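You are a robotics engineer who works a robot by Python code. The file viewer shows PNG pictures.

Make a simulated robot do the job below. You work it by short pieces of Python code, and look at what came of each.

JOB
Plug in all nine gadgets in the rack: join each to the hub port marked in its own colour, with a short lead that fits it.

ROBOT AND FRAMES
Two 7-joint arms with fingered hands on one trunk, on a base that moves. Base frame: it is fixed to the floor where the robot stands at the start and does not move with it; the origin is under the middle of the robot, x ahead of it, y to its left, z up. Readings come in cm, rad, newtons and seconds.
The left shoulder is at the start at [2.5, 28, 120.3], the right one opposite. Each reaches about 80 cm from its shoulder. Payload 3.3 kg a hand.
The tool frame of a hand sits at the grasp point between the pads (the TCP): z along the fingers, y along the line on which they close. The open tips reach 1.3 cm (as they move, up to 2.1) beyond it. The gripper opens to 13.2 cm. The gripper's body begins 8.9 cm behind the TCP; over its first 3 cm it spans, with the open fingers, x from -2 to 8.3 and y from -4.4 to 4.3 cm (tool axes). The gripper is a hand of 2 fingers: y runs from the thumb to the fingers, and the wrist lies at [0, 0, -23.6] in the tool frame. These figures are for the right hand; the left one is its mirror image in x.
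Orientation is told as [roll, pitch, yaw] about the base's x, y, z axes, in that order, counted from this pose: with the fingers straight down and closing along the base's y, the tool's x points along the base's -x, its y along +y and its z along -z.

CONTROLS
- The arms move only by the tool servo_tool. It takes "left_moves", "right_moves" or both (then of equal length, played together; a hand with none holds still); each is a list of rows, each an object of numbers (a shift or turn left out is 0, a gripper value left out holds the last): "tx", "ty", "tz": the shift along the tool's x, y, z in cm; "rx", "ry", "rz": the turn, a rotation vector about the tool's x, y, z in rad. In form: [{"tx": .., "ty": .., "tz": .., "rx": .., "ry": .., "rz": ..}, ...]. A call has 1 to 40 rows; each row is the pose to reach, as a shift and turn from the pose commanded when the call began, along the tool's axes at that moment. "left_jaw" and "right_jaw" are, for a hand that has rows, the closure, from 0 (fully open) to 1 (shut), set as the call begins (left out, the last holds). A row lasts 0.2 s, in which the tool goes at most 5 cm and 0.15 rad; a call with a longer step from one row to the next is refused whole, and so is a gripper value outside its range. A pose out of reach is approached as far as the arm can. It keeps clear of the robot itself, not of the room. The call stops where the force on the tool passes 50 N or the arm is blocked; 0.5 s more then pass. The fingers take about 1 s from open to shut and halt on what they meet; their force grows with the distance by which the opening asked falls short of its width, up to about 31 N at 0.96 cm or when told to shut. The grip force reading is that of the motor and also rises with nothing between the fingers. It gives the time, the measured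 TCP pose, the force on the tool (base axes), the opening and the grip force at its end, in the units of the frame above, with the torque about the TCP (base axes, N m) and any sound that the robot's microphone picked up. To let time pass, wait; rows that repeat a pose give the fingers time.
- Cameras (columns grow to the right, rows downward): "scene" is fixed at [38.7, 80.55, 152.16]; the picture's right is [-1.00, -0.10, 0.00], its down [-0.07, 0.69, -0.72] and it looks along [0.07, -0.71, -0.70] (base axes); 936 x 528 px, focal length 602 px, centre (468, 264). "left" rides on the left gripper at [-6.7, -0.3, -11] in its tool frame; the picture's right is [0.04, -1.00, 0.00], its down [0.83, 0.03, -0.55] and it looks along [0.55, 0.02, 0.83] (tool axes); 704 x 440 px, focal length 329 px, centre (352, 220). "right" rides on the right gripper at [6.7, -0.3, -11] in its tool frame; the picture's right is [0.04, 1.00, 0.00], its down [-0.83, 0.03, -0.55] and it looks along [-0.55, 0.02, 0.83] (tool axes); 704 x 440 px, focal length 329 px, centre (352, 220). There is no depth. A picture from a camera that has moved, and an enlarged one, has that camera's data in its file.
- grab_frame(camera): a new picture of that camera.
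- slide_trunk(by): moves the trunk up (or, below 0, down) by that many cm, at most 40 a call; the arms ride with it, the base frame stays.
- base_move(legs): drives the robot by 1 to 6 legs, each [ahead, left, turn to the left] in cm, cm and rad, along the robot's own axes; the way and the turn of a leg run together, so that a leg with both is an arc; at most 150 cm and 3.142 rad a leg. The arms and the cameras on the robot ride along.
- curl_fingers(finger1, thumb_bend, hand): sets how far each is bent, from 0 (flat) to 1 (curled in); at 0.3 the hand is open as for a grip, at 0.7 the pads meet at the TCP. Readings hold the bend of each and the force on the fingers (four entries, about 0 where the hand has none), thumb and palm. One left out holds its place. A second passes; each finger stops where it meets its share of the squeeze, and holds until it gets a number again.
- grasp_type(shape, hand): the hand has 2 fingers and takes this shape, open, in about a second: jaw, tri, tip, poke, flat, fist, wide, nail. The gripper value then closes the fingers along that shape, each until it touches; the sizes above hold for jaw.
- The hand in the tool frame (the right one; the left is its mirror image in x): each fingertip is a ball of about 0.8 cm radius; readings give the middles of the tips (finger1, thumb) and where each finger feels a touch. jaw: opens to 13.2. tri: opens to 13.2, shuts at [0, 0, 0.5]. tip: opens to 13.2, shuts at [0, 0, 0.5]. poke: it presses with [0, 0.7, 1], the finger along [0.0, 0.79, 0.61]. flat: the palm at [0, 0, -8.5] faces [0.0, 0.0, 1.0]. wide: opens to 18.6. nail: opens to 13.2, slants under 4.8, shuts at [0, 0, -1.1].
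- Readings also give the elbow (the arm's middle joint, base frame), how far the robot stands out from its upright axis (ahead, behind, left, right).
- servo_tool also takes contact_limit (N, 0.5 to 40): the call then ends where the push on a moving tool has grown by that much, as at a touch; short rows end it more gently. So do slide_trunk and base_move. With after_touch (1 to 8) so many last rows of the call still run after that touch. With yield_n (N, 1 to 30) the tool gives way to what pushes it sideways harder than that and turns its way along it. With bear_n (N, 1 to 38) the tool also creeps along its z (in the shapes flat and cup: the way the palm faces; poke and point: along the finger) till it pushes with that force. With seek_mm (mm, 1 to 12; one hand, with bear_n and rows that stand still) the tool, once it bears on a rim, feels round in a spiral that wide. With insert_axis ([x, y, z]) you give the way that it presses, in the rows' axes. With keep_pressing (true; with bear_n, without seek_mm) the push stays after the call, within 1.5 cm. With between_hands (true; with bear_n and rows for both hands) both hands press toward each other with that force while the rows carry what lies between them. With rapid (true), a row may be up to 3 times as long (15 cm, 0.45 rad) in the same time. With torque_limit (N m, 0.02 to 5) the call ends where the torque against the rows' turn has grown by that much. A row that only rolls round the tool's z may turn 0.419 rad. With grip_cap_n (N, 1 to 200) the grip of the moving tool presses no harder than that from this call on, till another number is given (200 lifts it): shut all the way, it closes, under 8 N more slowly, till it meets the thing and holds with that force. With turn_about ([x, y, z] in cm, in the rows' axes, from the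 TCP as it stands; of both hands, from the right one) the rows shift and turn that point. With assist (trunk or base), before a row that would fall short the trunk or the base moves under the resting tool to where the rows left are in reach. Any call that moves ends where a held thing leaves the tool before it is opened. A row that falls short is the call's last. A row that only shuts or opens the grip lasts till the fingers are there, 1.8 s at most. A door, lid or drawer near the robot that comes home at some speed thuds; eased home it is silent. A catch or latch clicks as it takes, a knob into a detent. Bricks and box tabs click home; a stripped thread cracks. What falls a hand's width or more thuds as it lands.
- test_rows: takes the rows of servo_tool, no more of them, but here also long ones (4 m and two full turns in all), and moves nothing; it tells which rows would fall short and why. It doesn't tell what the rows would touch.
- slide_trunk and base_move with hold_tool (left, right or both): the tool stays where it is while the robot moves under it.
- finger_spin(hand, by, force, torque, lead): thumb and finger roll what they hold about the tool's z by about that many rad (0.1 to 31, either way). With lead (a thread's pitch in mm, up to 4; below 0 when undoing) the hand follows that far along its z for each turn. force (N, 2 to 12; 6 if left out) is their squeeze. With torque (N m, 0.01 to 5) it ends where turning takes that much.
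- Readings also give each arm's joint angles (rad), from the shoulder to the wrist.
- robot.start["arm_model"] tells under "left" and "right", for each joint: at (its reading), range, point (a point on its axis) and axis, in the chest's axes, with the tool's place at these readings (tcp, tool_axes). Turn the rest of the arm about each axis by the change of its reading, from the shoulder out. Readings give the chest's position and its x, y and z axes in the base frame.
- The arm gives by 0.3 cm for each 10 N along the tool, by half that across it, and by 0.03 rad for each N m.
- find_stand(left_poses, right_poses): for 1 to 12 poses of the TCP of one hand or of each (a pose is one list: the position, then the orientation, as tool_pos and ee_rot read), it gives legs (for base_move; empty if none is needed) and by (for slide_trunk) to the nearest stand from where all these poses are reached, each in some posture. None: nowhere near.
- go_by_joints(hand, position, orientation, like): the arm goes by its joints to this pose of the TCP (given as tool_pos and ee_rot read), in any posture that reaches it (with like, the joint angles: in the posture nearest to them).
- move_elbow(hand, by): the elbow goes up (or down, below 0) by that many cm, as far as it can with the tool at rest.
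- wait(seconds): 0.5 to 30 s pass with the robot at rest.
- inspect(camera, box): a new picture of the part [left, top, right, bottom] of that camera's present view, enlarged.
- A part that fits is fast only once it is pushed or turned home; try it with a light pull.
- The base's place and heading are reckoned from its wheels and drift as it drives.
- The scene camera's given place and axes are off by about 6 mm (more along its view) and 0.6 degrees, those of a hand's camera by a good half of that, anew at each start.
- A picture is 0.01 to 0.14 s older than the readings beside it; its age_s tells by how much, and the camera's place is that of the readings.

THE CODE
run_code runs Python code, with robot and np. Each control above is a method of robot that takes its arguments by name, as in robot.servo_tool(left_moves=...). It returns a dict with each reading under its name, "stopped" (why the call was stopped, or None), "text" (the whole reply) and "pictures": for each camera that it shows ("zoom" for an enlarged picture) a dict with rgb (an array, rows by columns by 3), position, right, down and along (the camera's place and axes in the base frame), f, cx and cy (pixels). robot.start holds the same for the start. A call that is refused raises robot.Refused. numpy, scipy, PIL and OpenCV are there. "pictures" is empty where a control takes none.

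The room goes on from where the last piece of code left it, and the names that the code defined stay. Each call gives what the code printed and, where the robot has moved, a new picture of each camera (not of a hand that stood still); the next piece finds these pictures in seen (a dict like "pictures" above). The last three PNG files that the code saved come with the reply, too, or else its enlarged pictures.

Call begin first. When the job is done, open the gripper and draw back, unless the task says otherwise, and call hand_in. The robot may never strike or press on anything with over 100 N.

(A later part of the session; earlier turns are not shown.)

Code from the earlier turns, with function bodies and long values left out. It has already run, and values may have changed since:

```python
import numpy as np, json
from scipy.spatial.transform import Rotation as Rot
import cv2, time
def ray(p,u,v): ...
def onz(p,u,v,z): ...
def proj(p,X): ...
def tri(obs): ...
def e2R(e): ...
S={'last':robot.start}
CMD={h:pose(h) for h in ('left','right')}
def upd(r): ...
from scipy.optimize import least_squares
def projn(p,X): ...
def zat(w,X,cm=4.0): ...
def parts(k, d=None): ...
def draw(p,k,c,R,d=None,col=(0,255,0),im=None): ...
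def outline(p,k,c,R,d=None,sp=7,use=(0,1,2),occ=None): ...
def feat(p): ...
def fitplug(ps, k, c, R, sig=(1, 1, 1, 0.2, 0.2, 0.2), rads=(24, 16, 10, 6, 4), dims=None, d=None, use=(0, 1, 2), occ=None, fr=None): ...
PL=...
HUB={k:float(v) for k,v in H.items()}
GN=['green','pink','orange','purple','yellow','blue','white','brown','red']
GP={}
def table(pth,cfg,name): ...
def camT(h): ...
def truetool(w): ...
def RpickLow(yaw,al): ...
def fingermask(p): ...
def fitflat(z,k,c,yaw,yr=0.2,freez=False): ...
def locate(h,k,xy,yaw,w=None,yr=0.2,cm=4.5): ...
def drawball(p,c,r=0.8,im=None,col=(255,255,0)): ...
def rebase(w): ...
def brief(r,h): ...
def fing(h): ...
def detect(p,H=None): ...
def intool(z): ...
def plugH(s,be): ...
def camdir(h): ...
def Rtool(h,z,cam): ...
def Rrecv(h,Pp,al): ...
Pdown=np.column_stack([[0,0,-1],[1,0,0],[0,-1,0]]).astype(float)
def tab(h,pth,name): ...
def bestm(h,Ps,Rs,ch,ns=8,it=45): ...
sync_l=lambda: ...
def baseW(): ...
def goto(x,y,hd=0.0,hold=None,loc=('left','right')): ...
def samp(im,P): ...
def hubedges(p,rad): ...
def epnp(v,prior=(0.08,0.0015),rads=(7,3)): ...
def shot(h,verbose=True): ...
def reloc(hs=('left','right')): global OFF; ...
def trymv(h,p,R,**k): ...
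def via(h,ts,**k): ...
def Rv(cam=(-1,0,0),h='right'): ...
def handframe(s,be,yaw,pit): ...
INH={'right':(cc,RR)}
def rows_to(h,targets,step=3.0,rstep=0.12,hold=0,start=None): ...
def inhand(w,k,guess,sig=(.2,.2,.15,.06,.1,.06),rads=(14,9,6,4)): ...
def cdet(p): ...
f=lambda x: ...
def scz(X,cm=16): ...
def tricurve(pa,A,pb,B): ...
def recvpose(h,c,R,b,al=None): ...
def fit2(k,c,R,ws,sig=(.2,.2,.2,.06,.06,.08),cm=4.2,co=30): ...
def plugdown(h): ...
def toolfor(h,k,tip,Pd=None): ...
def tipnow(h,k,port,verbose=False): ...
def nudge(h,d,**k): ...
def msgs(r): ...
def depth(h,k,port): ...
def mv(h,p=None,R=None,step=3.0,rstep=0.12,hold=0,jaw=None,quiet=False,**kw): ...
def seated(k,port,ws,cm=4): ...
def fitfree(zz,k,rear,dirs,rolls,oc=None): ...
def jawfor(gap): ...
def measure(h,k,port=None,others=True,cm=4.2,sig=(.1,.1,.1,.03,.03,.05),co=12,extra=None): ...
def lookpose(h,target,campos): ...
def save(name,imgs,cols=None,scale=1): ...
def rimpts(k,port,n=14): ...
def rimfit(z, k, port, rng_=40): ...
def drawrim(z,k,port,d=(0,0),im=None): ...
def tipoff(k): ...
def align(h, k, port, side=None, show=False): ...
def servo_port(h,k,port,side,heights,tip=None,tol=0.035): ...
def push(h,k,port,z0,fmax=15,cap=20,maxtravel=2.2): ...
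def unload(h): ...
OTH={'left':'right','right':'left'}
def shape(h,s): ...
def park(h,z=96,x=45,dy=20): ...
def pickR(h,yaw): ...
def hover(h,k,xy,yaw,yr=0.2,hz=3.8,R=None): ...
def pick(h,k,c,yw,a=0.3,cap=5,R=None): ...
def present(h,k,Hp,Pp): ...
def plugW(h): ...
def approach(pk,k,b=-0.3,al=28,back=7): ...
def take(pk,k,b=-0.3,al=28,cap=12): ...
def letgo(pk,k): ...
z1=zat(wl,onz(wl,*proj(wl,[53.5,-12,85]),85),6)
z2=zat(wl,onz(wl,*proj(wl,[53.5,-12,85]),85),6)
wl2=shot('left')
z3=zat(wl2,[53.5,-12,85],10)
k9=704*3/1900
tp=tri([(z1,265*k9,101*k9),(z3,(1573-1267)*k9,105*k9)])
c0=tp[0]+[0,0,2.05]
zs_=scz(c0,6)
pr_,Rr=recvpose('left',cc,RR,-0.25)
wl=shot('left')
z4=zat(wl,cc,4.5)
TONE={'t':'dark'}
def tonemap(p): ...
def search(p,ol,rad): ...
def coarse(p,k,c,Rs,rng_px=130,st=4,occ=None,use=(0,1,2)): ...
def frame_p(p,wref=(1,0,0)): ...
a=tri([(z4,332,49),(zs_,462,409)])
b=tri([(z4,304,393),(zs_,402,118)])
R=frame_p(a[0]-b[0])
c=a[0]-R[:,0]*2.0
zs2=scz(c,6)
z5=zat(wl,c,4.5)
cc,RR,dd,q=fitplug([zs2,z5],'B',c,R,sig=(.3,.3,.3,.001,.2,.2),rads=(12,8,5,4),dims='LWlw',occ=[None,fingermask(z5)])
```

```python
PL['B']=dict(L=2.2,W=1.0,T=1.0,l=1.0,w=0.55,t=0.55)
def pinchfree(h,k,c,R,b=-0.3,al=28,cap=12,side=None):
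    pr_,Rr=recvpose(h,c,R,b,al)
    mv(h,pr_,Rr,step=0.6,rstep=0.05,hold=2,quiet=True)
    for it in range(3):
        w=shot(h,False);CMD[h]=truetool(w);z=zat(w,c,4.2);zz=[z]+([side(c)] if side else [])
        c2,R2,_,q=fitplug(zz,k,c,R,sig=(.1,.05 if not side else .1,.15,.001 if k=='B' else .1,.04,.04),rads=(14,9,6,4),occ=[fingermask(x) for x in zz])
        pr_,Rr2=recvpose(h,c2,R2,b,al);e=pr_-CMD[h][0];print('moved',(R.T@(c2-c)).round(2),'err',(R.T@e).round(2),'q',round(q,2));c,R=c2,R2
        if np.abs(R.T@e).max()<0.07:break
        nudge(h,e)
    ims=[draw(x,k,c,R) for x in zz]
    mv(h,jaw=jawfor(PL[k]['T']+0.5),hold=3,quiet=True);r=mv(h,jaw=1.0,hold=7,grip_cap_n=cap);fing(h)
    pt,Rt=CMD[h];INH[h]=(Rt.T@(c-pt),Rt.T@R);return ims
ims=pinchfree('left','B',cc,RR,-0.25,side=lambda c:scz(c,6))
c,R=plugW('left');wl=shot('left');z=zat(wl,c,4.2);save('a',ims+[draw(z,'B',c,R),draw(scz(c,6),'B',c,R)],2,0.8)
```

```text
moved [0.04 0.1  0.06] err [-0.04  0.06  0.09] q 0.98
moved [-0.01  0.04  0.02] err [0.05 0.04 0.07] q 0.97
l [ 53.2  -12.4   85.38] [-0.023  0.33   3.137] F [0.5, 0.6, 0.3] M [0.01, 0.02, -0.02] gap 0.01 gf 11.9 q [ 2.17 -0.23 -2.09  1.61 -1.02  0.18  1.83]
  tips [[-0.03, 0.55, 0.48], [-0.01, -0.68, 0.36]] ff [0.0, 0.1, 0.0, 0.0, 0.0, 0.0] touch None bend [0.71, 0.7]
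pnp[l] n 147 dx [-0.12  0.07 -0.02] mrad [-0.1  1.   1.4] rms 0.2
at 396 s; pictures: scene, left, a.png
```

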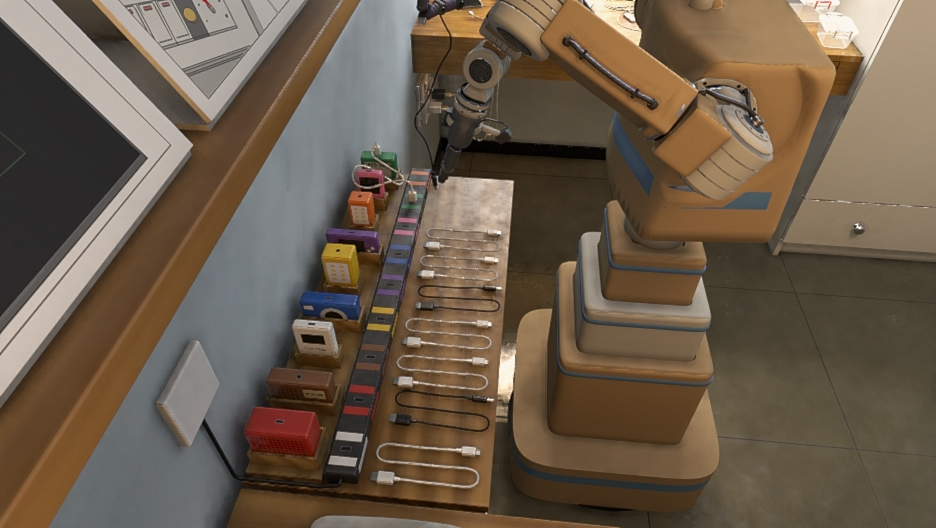

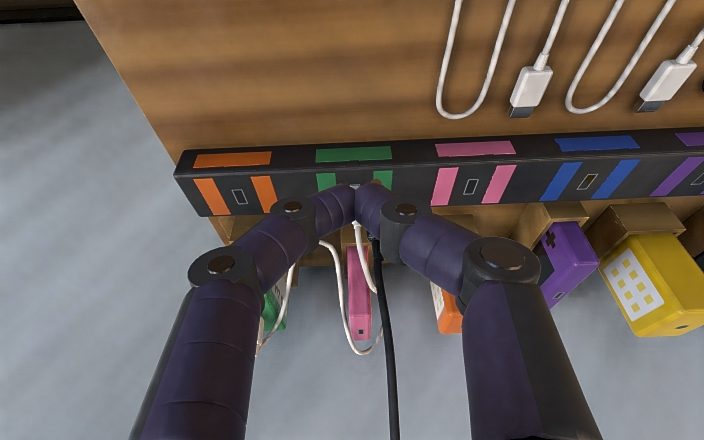

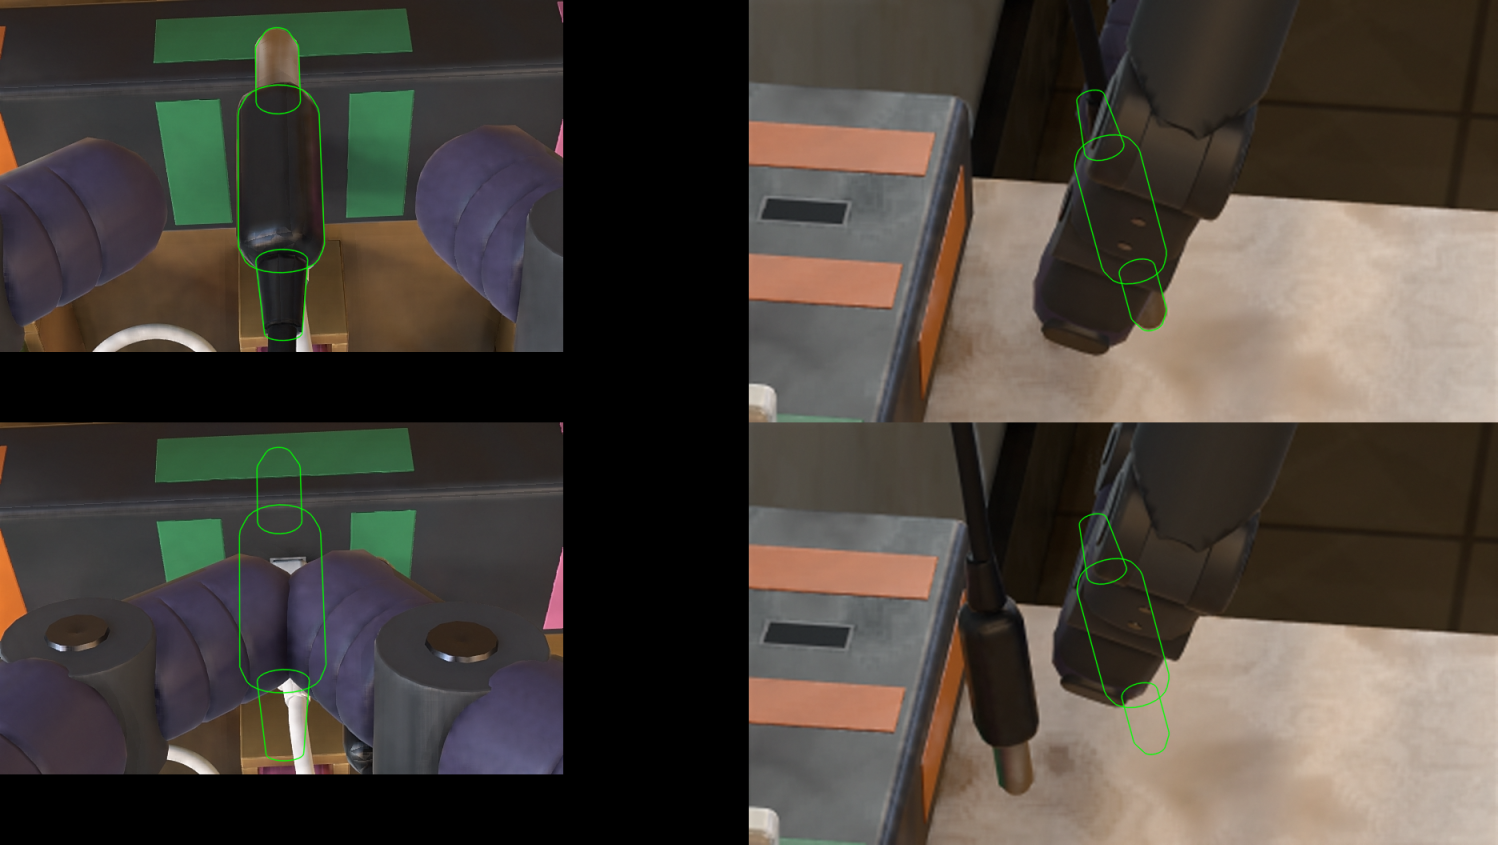

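```python
PZ={'jaw':0.45,'nail':-1.1}
def recvpose(h,c,R,b,al=None):
    Rr=Rrecv(h,R,28 if al is None else al);return c+b*R[:,0]-PZ[S['last'][h+'_shape']]*Rr[:,2],Rr
mv('left',CMD['left'][0]+[-4,0,1.5],step=1.5,quiet=True)
shape('left','nail');mv('left',jaw=jawfor(3.5),hold=6,grip_cap_n=200,quiet=True);upd(robot.wait(seconds=6))
wl=shot('left');rebase(wl);za=zat(wl,cc,4.5);zb=scz(cc,6);upd(robot.wait(seconds=0.5));zc=zat(wl,cc,4.5)
def fitv(k,c,R,zz,co=60,sig=(.3,.3,.3,.001,.1,.1)):
    oc=[fingermask(z) for z in zz];A=np.eye(3)*0.02;b=A@c
    for z,o in zip(zz,oc):
        uv,_,s_=coarse(z,k,c,[R],co,2,occ=o);o_,d=ray(z,*uv);M=np.eye(3)-np.outer(d,d);A=A+M;b=b+M@o_
    c2,R2,_,q=fitplug(zz,k,np.linalg.solve(A,b),R,sig=sig,rads=(14,9,6,4),occ=oc);print('fit',c2,'p',R2[:,0],'w',R2[:,1],'q',round(q,2));return c2,R2,[draw(z,k,c2,R2) for z in zz]
cB,RB,ims=fitv('B',cc,RR,[za,zb]);save('a',ims+[zc],3)
```

```text
pnp[l] n 122 dx [-0.05  0.09 -0.  ] mrad [-0.3 -0.4 -0.9] rms 0.18
rebase [-0.062 -0.02  -0.042] [ 0.    -0.001 -0.   ]
fit [ 53.139 -12.225  84.748] p [-0.155  0.018 -0.988] w [ 0.988  0.004 -0.155] q 0.94
at 411 s; pictures: scene, left, a.png
```

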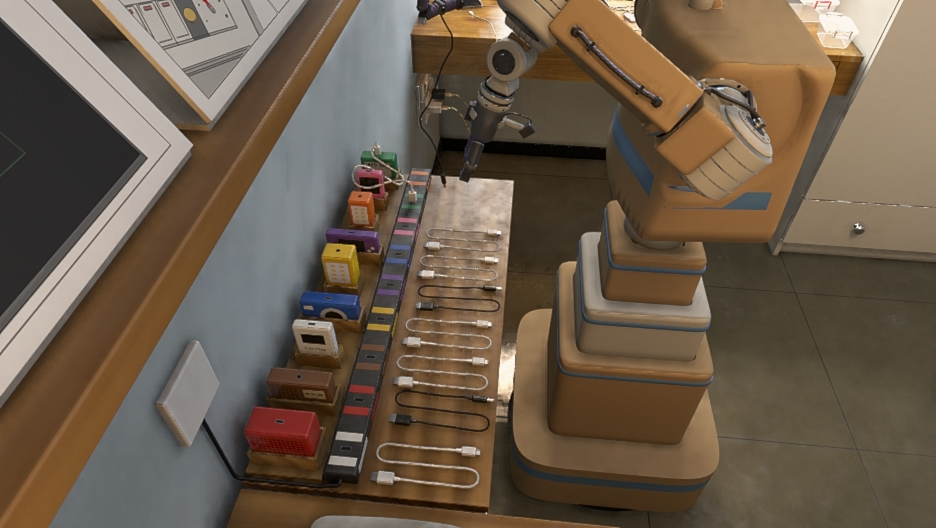

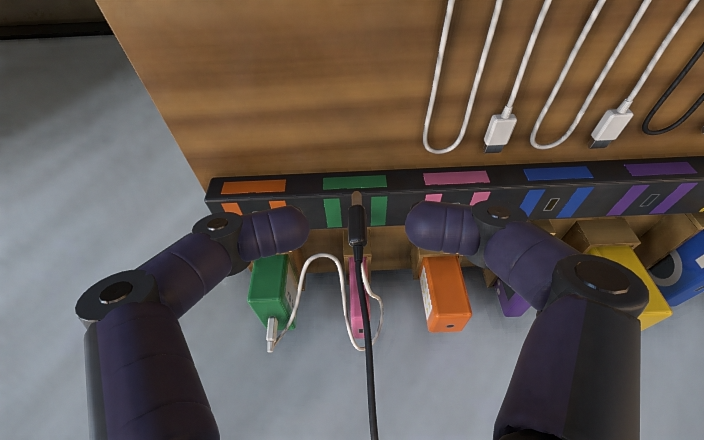

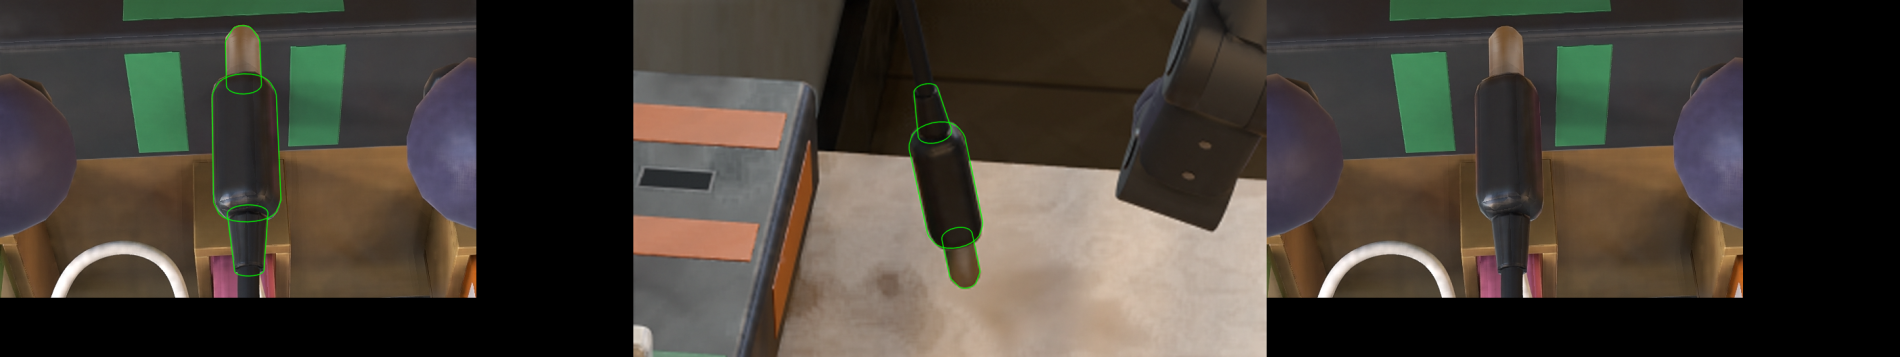

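```python
def centre(h,k,c,R,b=-0.3,al=28,side=None):
    pr_,Rr=recvpose(h,c,R,b,al)
    mv(h,pr_,Rr,step=0.6,rstep=0.05,hold=2,quiet=True)
    for it in range(3):
        w=shot(h,False);CMD[h]=truetool(w);z=zat(w,c,4.2);zz=[z]+([side(c)] if side else [])
        c2,R2,_,q=fitplug(zz,k,c,R,sig=(.1,.05 if not side else .1,.15,.001 if k=='B' else .1,.04,.04),rads=(14,9,6,4),occ=[fingermask(x) for x in zz])
        pr_,Rr2=recvpose(h,c2,R2,b,al);e=pr_-CMD[h][0];print('moved',(R.T@(c2-c)).round(2),'err',(R.T@e).round(2),'q',round(q,2));c,R=c2,R2
        if np.abs(R.T@e).max()<0.06 or it==2:break
        nudge(h,e)
    pt,Rt=CMD[h];INH[h]=(Rt.T@(c-pt),Rt.T@R);return c,R,[draw(x,k,c,R) for x in zz]
c,R,ims=centre('left','B',cB,RB,-0.35,15,side=lambda c:scz(c,6))
mv('left',jaw=jawfor(1.7),hold=4,quiet=True);fing('left');wl=shot('left');ims.append(draw(zat(wl,c,4.2),'B',c,R))
r=mv('left',jaw=1.0,hold=7,grip_cap_n=3);fing('left')
ims+=[draw(zat(wl,c,4.2),'B',c,R),draw(scz(c,6),'B',c,R)];save('a',ims,3)
```

```text
moved [ 0.08 -0.02 -0.11] err [ 0.1  -0.06 -0.19] q 0.98
moved [ 0.01 -0.06 -0.12] err [ 0.01 -0.06 -0.06] q 0.98
moved [ 0.02  0.02 -0.02] err [ 0.01 -0.07 -0.04] q 0.98
  tips [[0.06, 1.61, -1.11], [-0.06, -1.67, -1.17]] ff [0.0, 0.0, 0.0, 0.0, 0.0, 0.1] touch None bend [0.71, 0.55]
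pnp[l] n 70 dx [-0.07 -0.06 -0.14] mrad [ 0.1 -0.8 -0.5] rms 0.19
l [ 53.17 -12.05  83.81] [-0.022  0.107  3.14 ] F [-0.3, 0.8, -0.3] M [0.0, 0.01, 0.0] gap 0.0 gf 3.0 q [ 2.09 -0.24 -2.16  1.35 -0.99  0.47  1.62]
  tips [[-0.06, 0.51, -1.06], [-0.02, -0.65, -1.05]] ff [0.1, 0.0, 0.0, 0.1, 0.0, 0.1] touch None bend [0.76, 0.87]
at 421 s; pictures: scene, left, a.png
```

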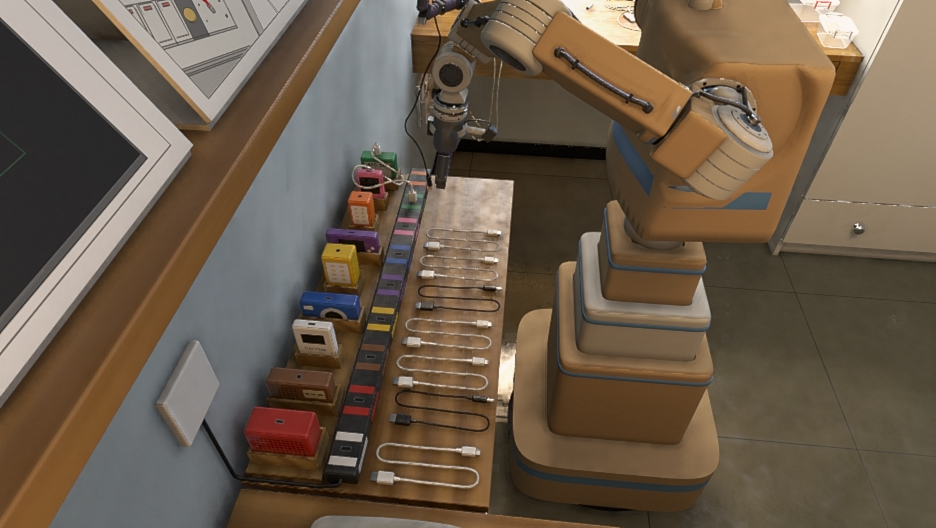

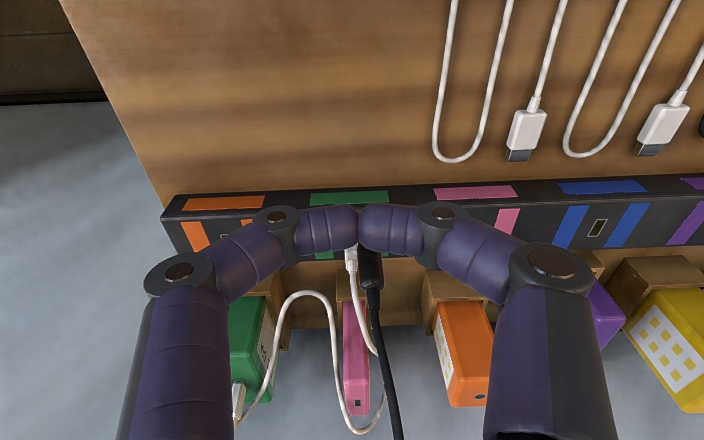

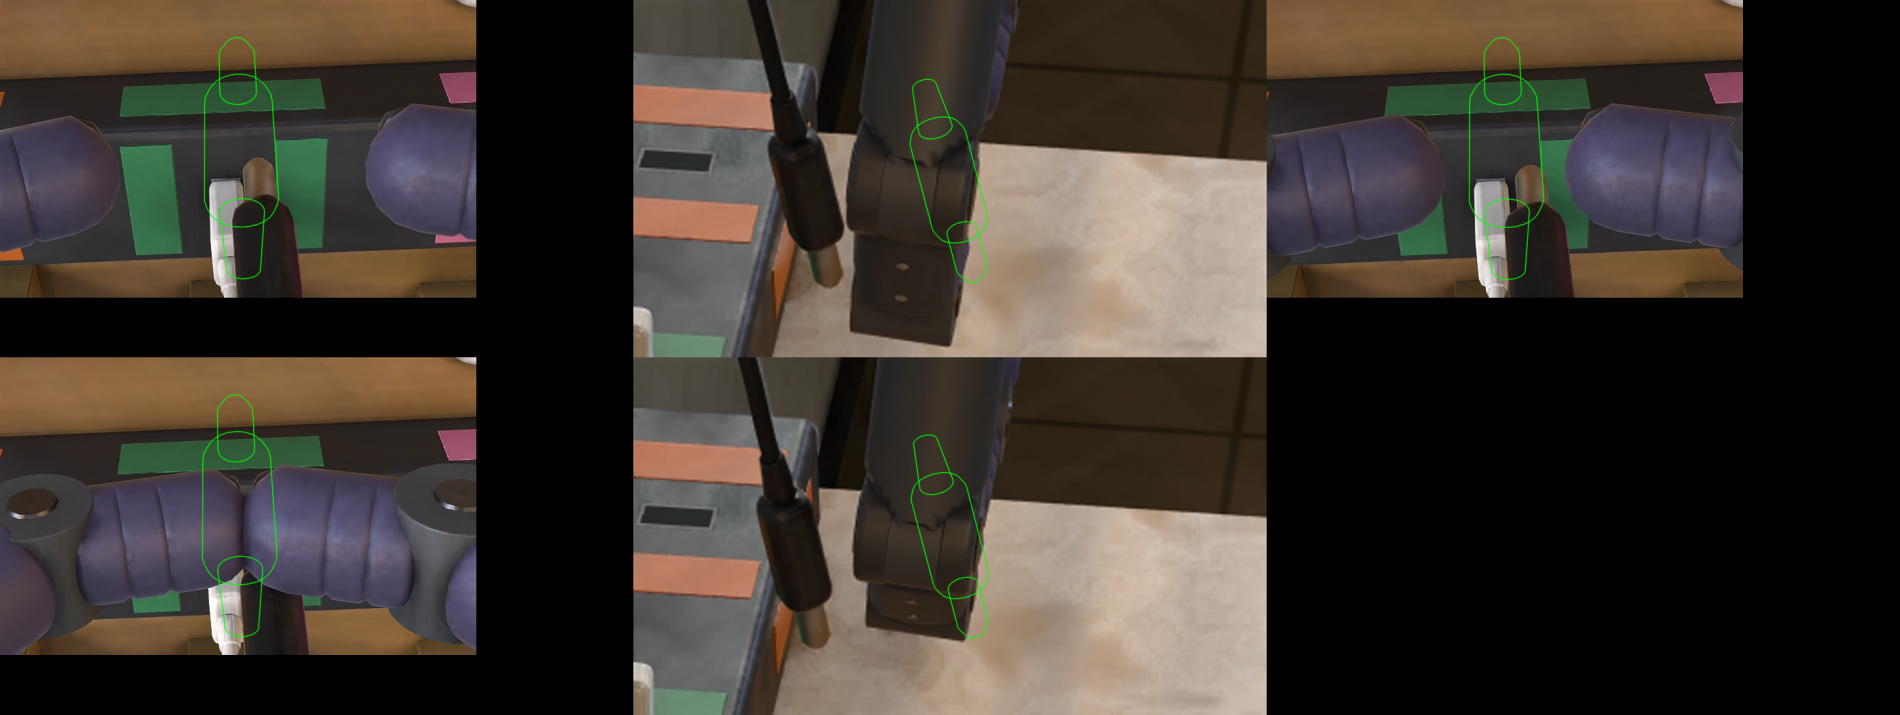

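```python
def fitplug(ps,k,c,R,sig=(1,1,1,.2,.2,.2),rads=(24,16,10,6,4),dims=None,d=None,use=(0,1,2),occ=None,fr=None):
    d0=dict(d or PL[k]);dims=dims or '';x=np.zeros(6+len(dims));sig=np.r_[sig,[0.2]*len(dims)];fr=R if fr is None else fr
    def un(x):
        dd=dict(d0)
        for i,a in enumerate(dims):dd[a]=d0[a]+x[6+i]
        if k=='B':dd['T']=dd['W'];dd['t']=dd['w']
        return c+fr@x[:3],R@Rot.from_rotvec(x[3:6]).as_matrix(),dd
    for rad in rads:
        cc,RR,dd=un(x);data=[];offs=np.cumsum([0]+[len(a) for a in parts(k,dd)])
        for m,p in enumerate(ps):
            ol=outline(p,k,cc,RR,dd,use=use,occ=None if occ is None else occ[m])
            if not ol: continue
            tg,w=search(p,ol,rad)
            data.append((p,np.array([offs[o[0]]+o[1] for o in ol]),np.array([offs[o[0]]+o[2] for o in ol]),np.array([o[3] for o in ol])[:,None],np.array([o[5] for o in ol]),tg,w))
        if not data: return c,R,d0,0.0
        X0=np.vstack(parts(k,dd))
        def res(x):
            cc,RR,dd=un(x);X=np.vstack(parts(k,dd)) if dims else X0;o=[]
            for p,a,b,t,n,tg,w in data:
                q=projn(p,cc+(X[a]*(1-t)+X[b]*t)@RR.T);o.append(((q-tg)*n).sum(1)*w)
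            return np.concatenate(o)
        sc0=max(1.5,rad/4)
        def full(x):
            r=res(x);r=np.sign(r)*sc0*np.sqrt(np.log1p((r/sc0)**2))
            return np.r_[r,x/sig*sc0*2]
        x=least_squares(full,x,x_scale=sig,max_nfev=15).x
    r=res(x);cc,RR,dd=un(x);w=np.concatenate([d_[6] for d_ in data])
    return cc,RR,dd,float(((np.abs(r)/np.maximum(w,1e-3)<2.5)&(w>0.3)).mean())
# relief is 0.75 long
_parts0=parts
def parts(k,d=None):
    b,t,r=_parts0(k,d);r=r.copy();r[24:,0]+=0.13;r[:24,1:]*=0.92;return [b,t,r]
pr_,Rr=recvpose('left',cB,RB,-0.35,31)
mv('left',pr_+[-4,0,1.0],Rr,jaw=jawfor(3.2),grip_cap_n=200,quiet=True);upd(robot.wait(seconds=6))
wl=shot('left');rebase(wl);cB,RB,ims=fitv('B',cB,RB,[zat(wl,cB,4.5),scz(cB,6)])
c,R,im2=centre('left','B',cB,RB,-0.35,31,side=lambda c:scz(c,6));save('a',ims+im2,2,0.8)
```

```text
pnp[l] n 88 dx [-0.01  0.02  0.05] mrad [-0.2 -0.8 -0.1] rms 0.24
rebase [-0.017 -0.003  0.04 ] [-0.005  0.004 -0.001]
fit [ 53.2   -12.029  84.662] p [-0.153  0.023 -0.988] w [ 0.988  0.004 -0.153] q 0.8
moved [0.04 0.02 0.03] err [0.04 0.05 0.14] q 0.59
moved [-0.01  0.03  0.07] err [-0.01  0.04 -0.01] q 0.56
at 431 s; pictures: scene, left, a.png
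```

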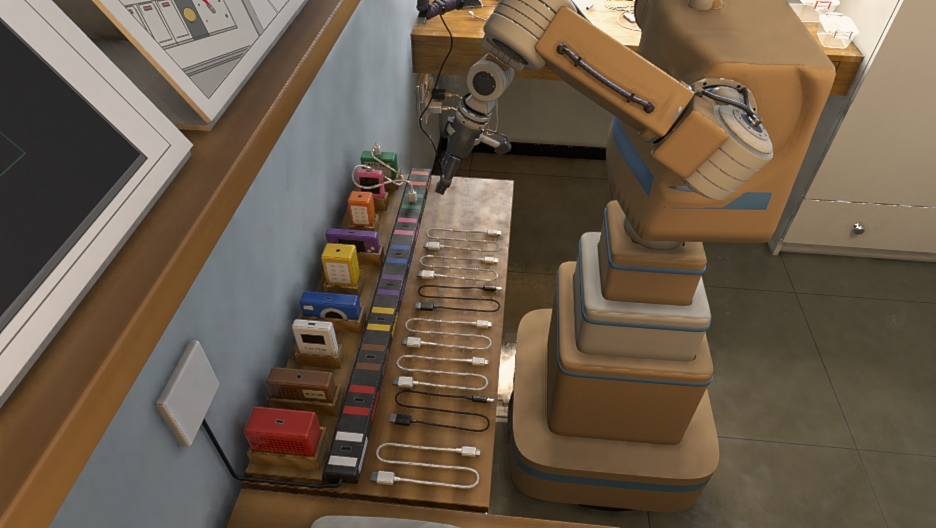

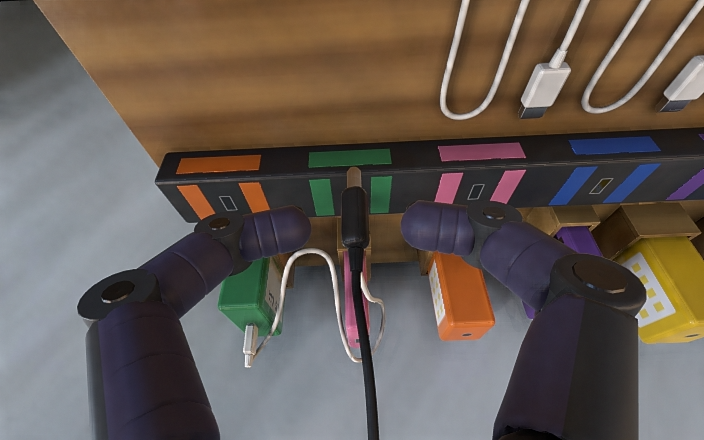

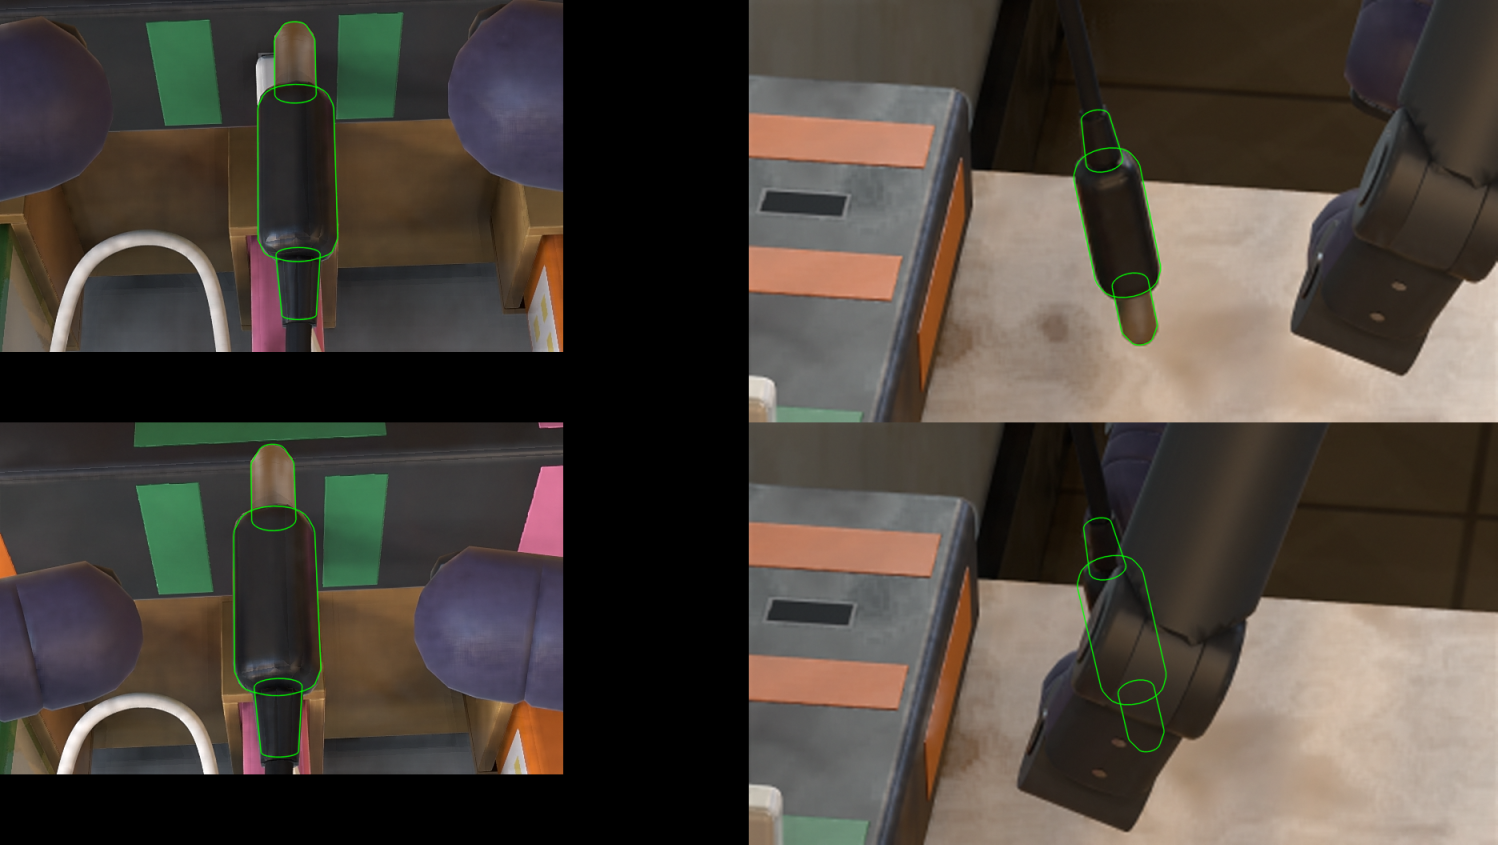

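```python
mv('left',jaw=jawfor(1.6),hold=4,quiet=True);fing('left');wl=shot('left');ims=[draw(zat(wl,c,4.2),'B',c,R)]
r=mv('left',jaw=1.0,hold=5,grip_cap_n=3);fing('left')
ims+=[draw(zat(wl,c,4.2),'B',c,R),draw(scz(c,6),'B',c,R)];save('a',ims,3)
```

```text
tips [[0.03, 1.69, -1.15], [0.08, -1.63, -1.11]] ff [0.1, 0.1, 0.1, 0.1, 0.0, 0.0] touch None bend [0.71, 0.55]
pnp[l] n 140 dx [0.01 0.01 0.04] mrad [-0.2  0.2 -0.6] rms 0.2
l [ 53.68 -12.14  83.88] [-0.023  0.388  3.135] F [0.5, 0.3, -0.1] M [-0.01, -0.02, 0.0] gap 0.54 gf 3.2 q [ 2.12 -0.23 -2.1   1.64 -1.03  0.07  1.85]
  tips [[0.0, 1.07, -0.99], [-0.01, -1.19, -1.0]] ff [2.8, 0.0, 0.0, 0.0, 3.0, 0.0] touch [[-0.12, 0.51, -1.06], [0.13, -0.44, -1.08]] bend [0.73, 0.59]
at 434 s; pictures: scene, left, a.png
```

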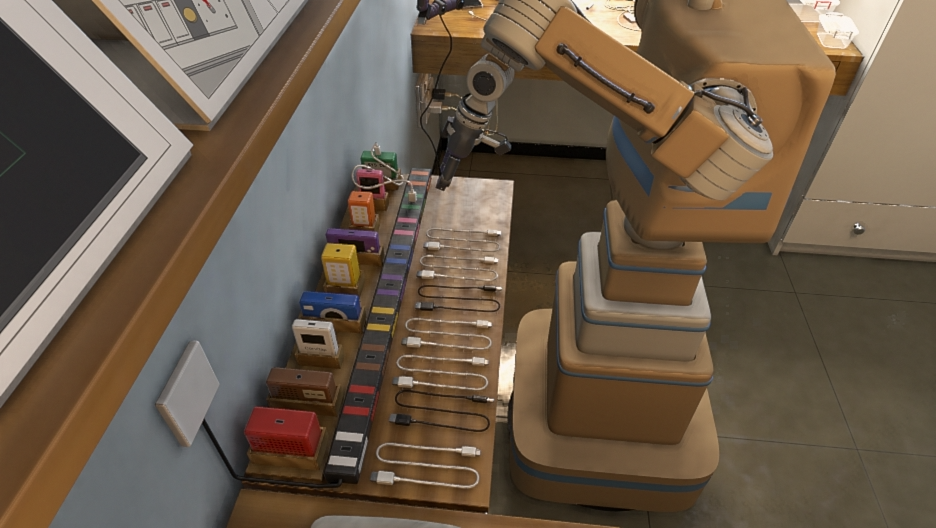

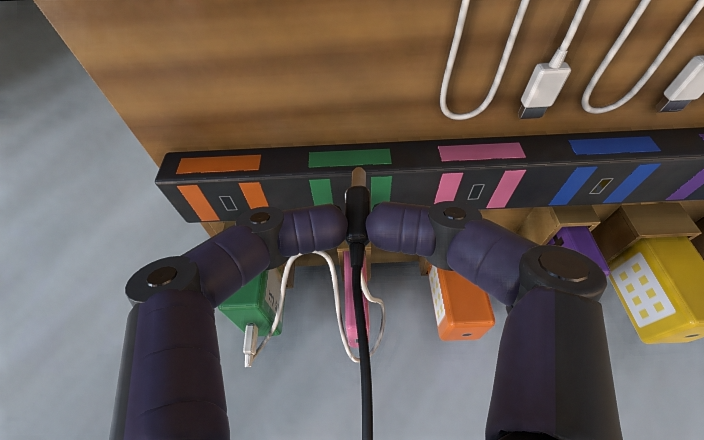

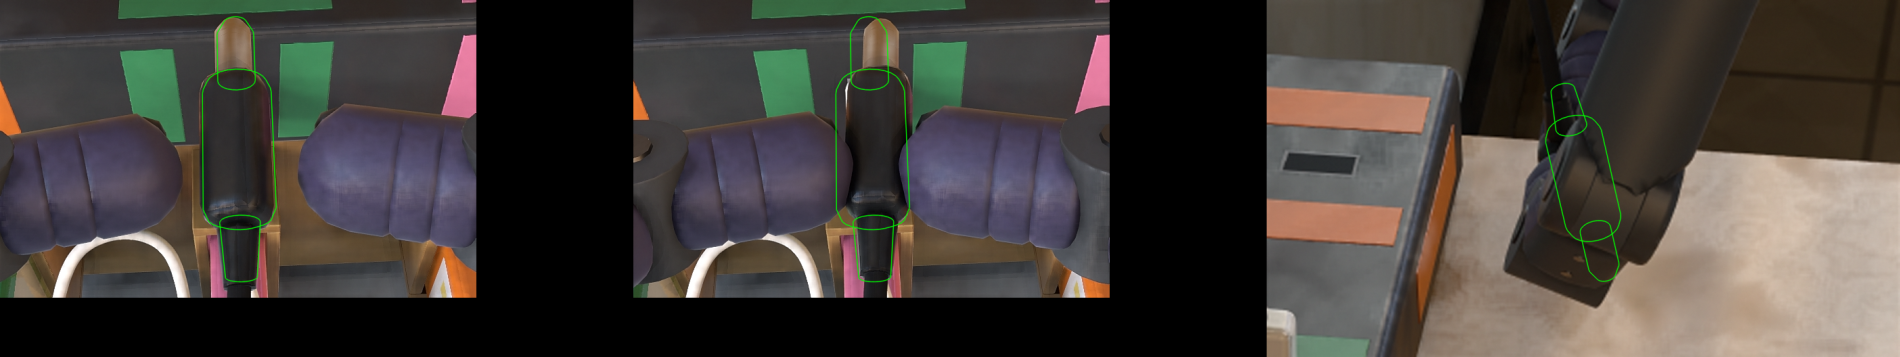

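```python
r=mv('left',jaw=1.0,hold=4,grip_cap_n=6,quiet=True);fing('left')
r=mv('left',jaw=1.0,hold=4,grip_cap_n=10,quiet=True);fing('left')
p,R=CMD['right'];via('right',[(p+[0,-7,-7],R)],step=1.5,quiet=True)
p1,R1=toolfor('left','B',[59,-3,89]);via('left',[(CMD['left'][0]+[0,4,4],CMD['left'][1]),(p1,R1)],step=1.5,contact_limit=4);fing('left')
p2,R2=toolfor('right','A',[54,-22,90]);via('right',[(np.array([54,-21,103]),R),(p2,R2)],step=1.5,contact_limit=4);fing('right')
tip,ims=measure('left','B',sig=(.2,.2,.1,.001,.1,.1),co=20);save('a',ims+[scz([58,-12,92],26)],3)
```

```text
tips [[-0.02, 1.0, -1.12], [-0.01, -1.19, -1.0]] ff [4.9, 0.0, 0.0, 0.1, 5.0, 0.0] touch [[-0.1, 0.48, -1.08], [0.0, -0.55, -1.09]] bend [0.74, 0.59]
  tips [[-0.02, 1.0, -1.12], [0.02, -1.13, -1.15]] ff [8.6, 0.1, 0.1, 0.0, 8.6, 0.1] touch [[-0.25, 0.5, -0.96], [0.11, -0.41, -0.97]] bend [0.74, 0.59]
l [59.51 -3.13 90.45] [-0.009  0.556  3.138] F [-0.2, -0.1, -0.4] M [0.03, -0.01, 0.0] gap 0.5 gf 9.9 q [ 2.26  0.08 -2.14  1.84 -1.01 -0.08  1.72]
  tips [[-0.02, 1.0, -1.12], [0.02, -1.13, -1.15]] ff [8.7, 0.1, 0.0, 0.0, 8.6, 0.1] touch [[-0.06, 0.49, -1.0], [0.14, -0.43, -0.97]] bend [0.74, 0.59]
r [ 53.71 -22.22  92.61] [-0.011 -0.481 -0.008] F [-0.2, 0.3, -0.2] M [0.01, -0.02, 0.01] gap 0.76 gf 11.6 q [ 2.42 -0.05 -2.11  1.93 -0.97  0.11  1.94]
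  tips [[0.04, 0.86, 0.4], [-0.07, -1.02, 0.3]] ff [9.6, 0.0, 0.1, 0.0, 9.5, 0.1] touch [[0.05, 0.49, 0.42], [0.0, -0.46, 0.39]] bend [0.7, 0.68]
pnp[l] n 110 dx [-0.03 -0.11  0.  ] mrad [ 0.2 -0.1  0.6] rms 0.15
pnp[r] n 133 dx [-0.03  0.09 -0.02] mrad [-0.2  1.1  0. ] rms 0.17
fit2 d [ 0.129  0.213 -0.061] rot [-0.     0.036  0.052] q 0.88
pinch in plug [0.83 0.48 0.1 ] closing [-0.032  0.     0.999] alpha 29.0
at 456 s; pictures: scene, right, left, a.png
```

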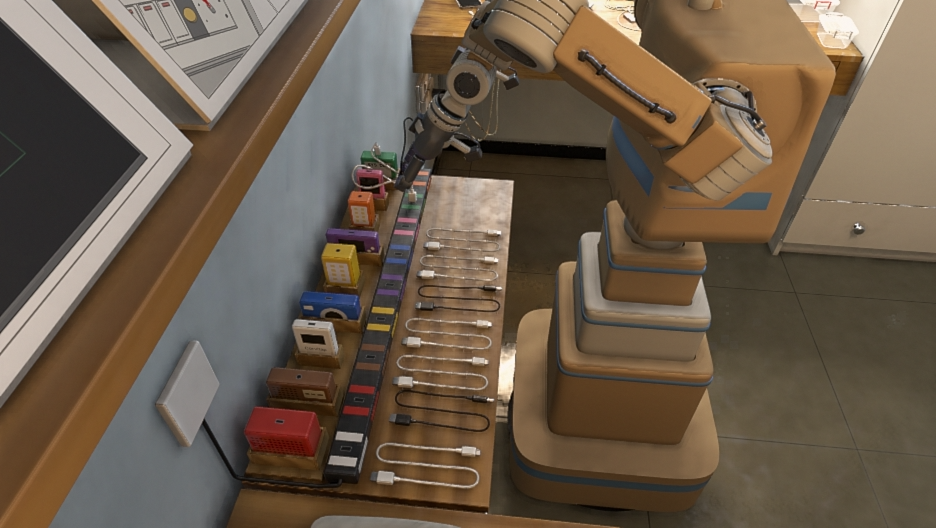

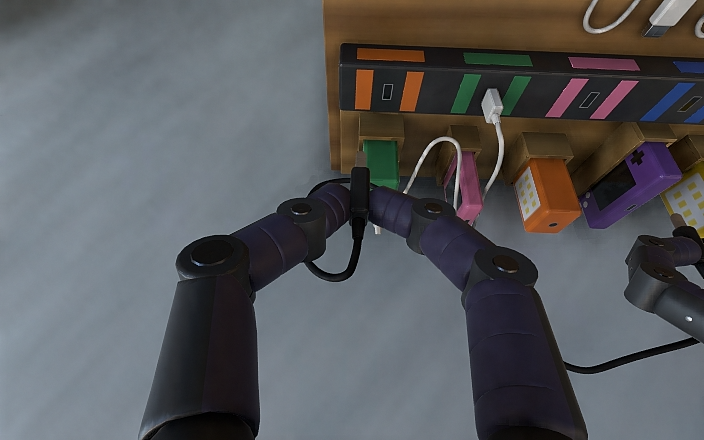

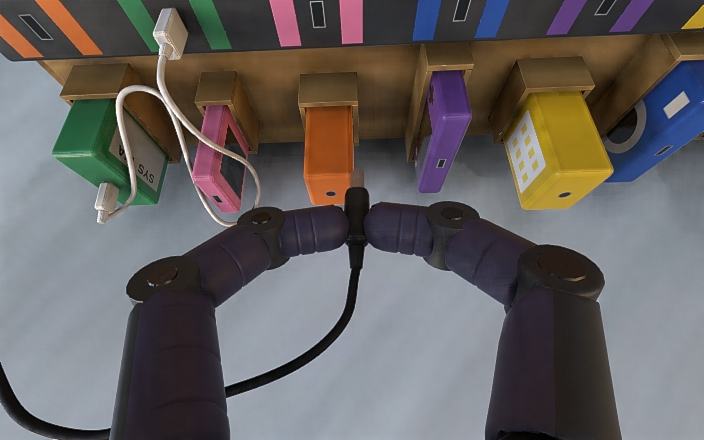

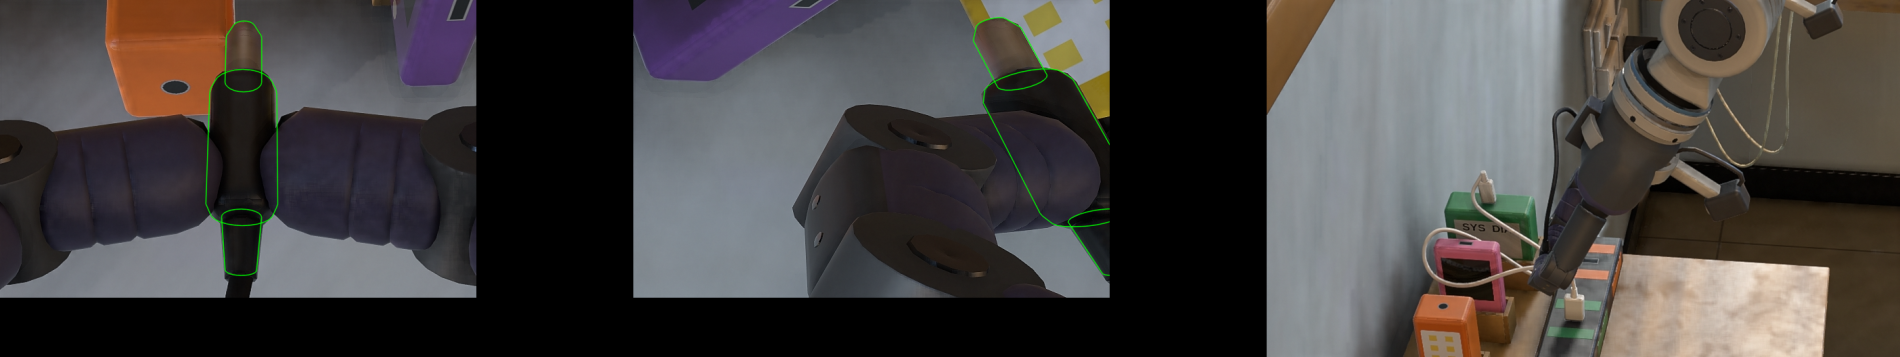

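```python
def measure(h,k,port=None,others=True,cm=4.2,sig=(.1,.1,.1,.03,.03,.05),co=12):
    w=shot(h);ws=[w]+([shot(OTH[h])] if others else [])
    pt,Rt=truetool(w);ct,Rp=INH[h];c=pt+Rt@ct;R=Rt@Rp
    if k=='B':sig=(*sig[:3],.001,*sig[4:])
    cc,RR,ims=fit2(k,c,R,ws,sig=sig,co=co,cm=cm)
    CMD[h]=(pt,Rt);INH[h]=(Rt.T@(cc-pt),Rt.T@RR)
    tip=cc+RR[:,0]*tipoff(k)
    print('pinch in plug',(RR.T@(pt+PZ[S['last'][h+'_shape']]*Rt[:,2]-cc)).round(2),'closing',(RR.T@Rt[:,1]).round(3),'alpha',np.degrees(np.arccos(RR[:,0]@Rt[:,2])).round(1))
    if port is not None: print('tip-port',(tip-port).round(3),'axis',RR[:,0].round(3),'w',RR[:,1].round(3))
    return tip,ims
def gport(n): return np.array([67.485,HUB['y']+GN.index(n)*HUB['pitch'],GP[n][2]])
port=gport('orange')
p1,R1=toolfor('left','B',port+[-2,0,3.5]);p2,R2=toolfor('left','B',port+[0,0,1.5])
via('left',[(p1,R1),(p2,R2)],step=1.2,contact_limit=3,hold=1);fing('left')
tip,ims=measure('left','B',port)
wr=shot('right');tip,im2,st=align('left','B',port,wr);save('a',ims+im2+[scz(port+[0,0,1.5],6)],3)
```

```text
l [67.89 -4.86 88.37] [ 0.044  0.512 -3.117] F [0.9, -0.4, 0.5] M [0.05, 0.05, -0.01] gap 0.5 gf 10.0 q [ 2.09 -0.02 -2.23  1.33 -0.88  0.09  1.42]
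  tips [[-0.02, 1.0, -1.12], [-0.01, -1.07, -1.25]] ff [8.6, 0.0, 0.0, 0.0, 8.6, 0.0] touch [[-0.08, 0.44, -1.12], [0.12, -0.5, -1.01]] bend [0.74, 0.59]
pnp[l] n 0 dx [0. 0. 0.] mrad [0. 0. 0.] rms 0
pnp[r] n 130 dx [-0.08 -0.01  0.05] mrad [ 0.2  0.5 -0.3] rms 0.14
fit2 d [0.037 0.057 0.006] rot [-0.    -0.001  0.002] q 0.84
pinch in plug [-0.52 -0.3   0.05] closing [-0.031  0.001  1.   ] alpha 28.9
tip-port [ 0.082 -0.081  1.558] axis [ 0.011 -0.006 -1.   ] w [1.    0.001 0.011]
pnp[r] n 131 dx [-0.08 -0.01  0.05] mrad [ 0.2  0.5 -0.3] rms 0.15
tip-port [ 0.09  -0.096  1.539] axis [ 0.012 -0.007] yaw 0.001 | e [ 0.   -0.01 -0.02] inhand d [ 0.  0. -0.] rim 0.89 q 0.67 side 0.029 n 0
at 461 s; pictures: scene, left, a.png
```

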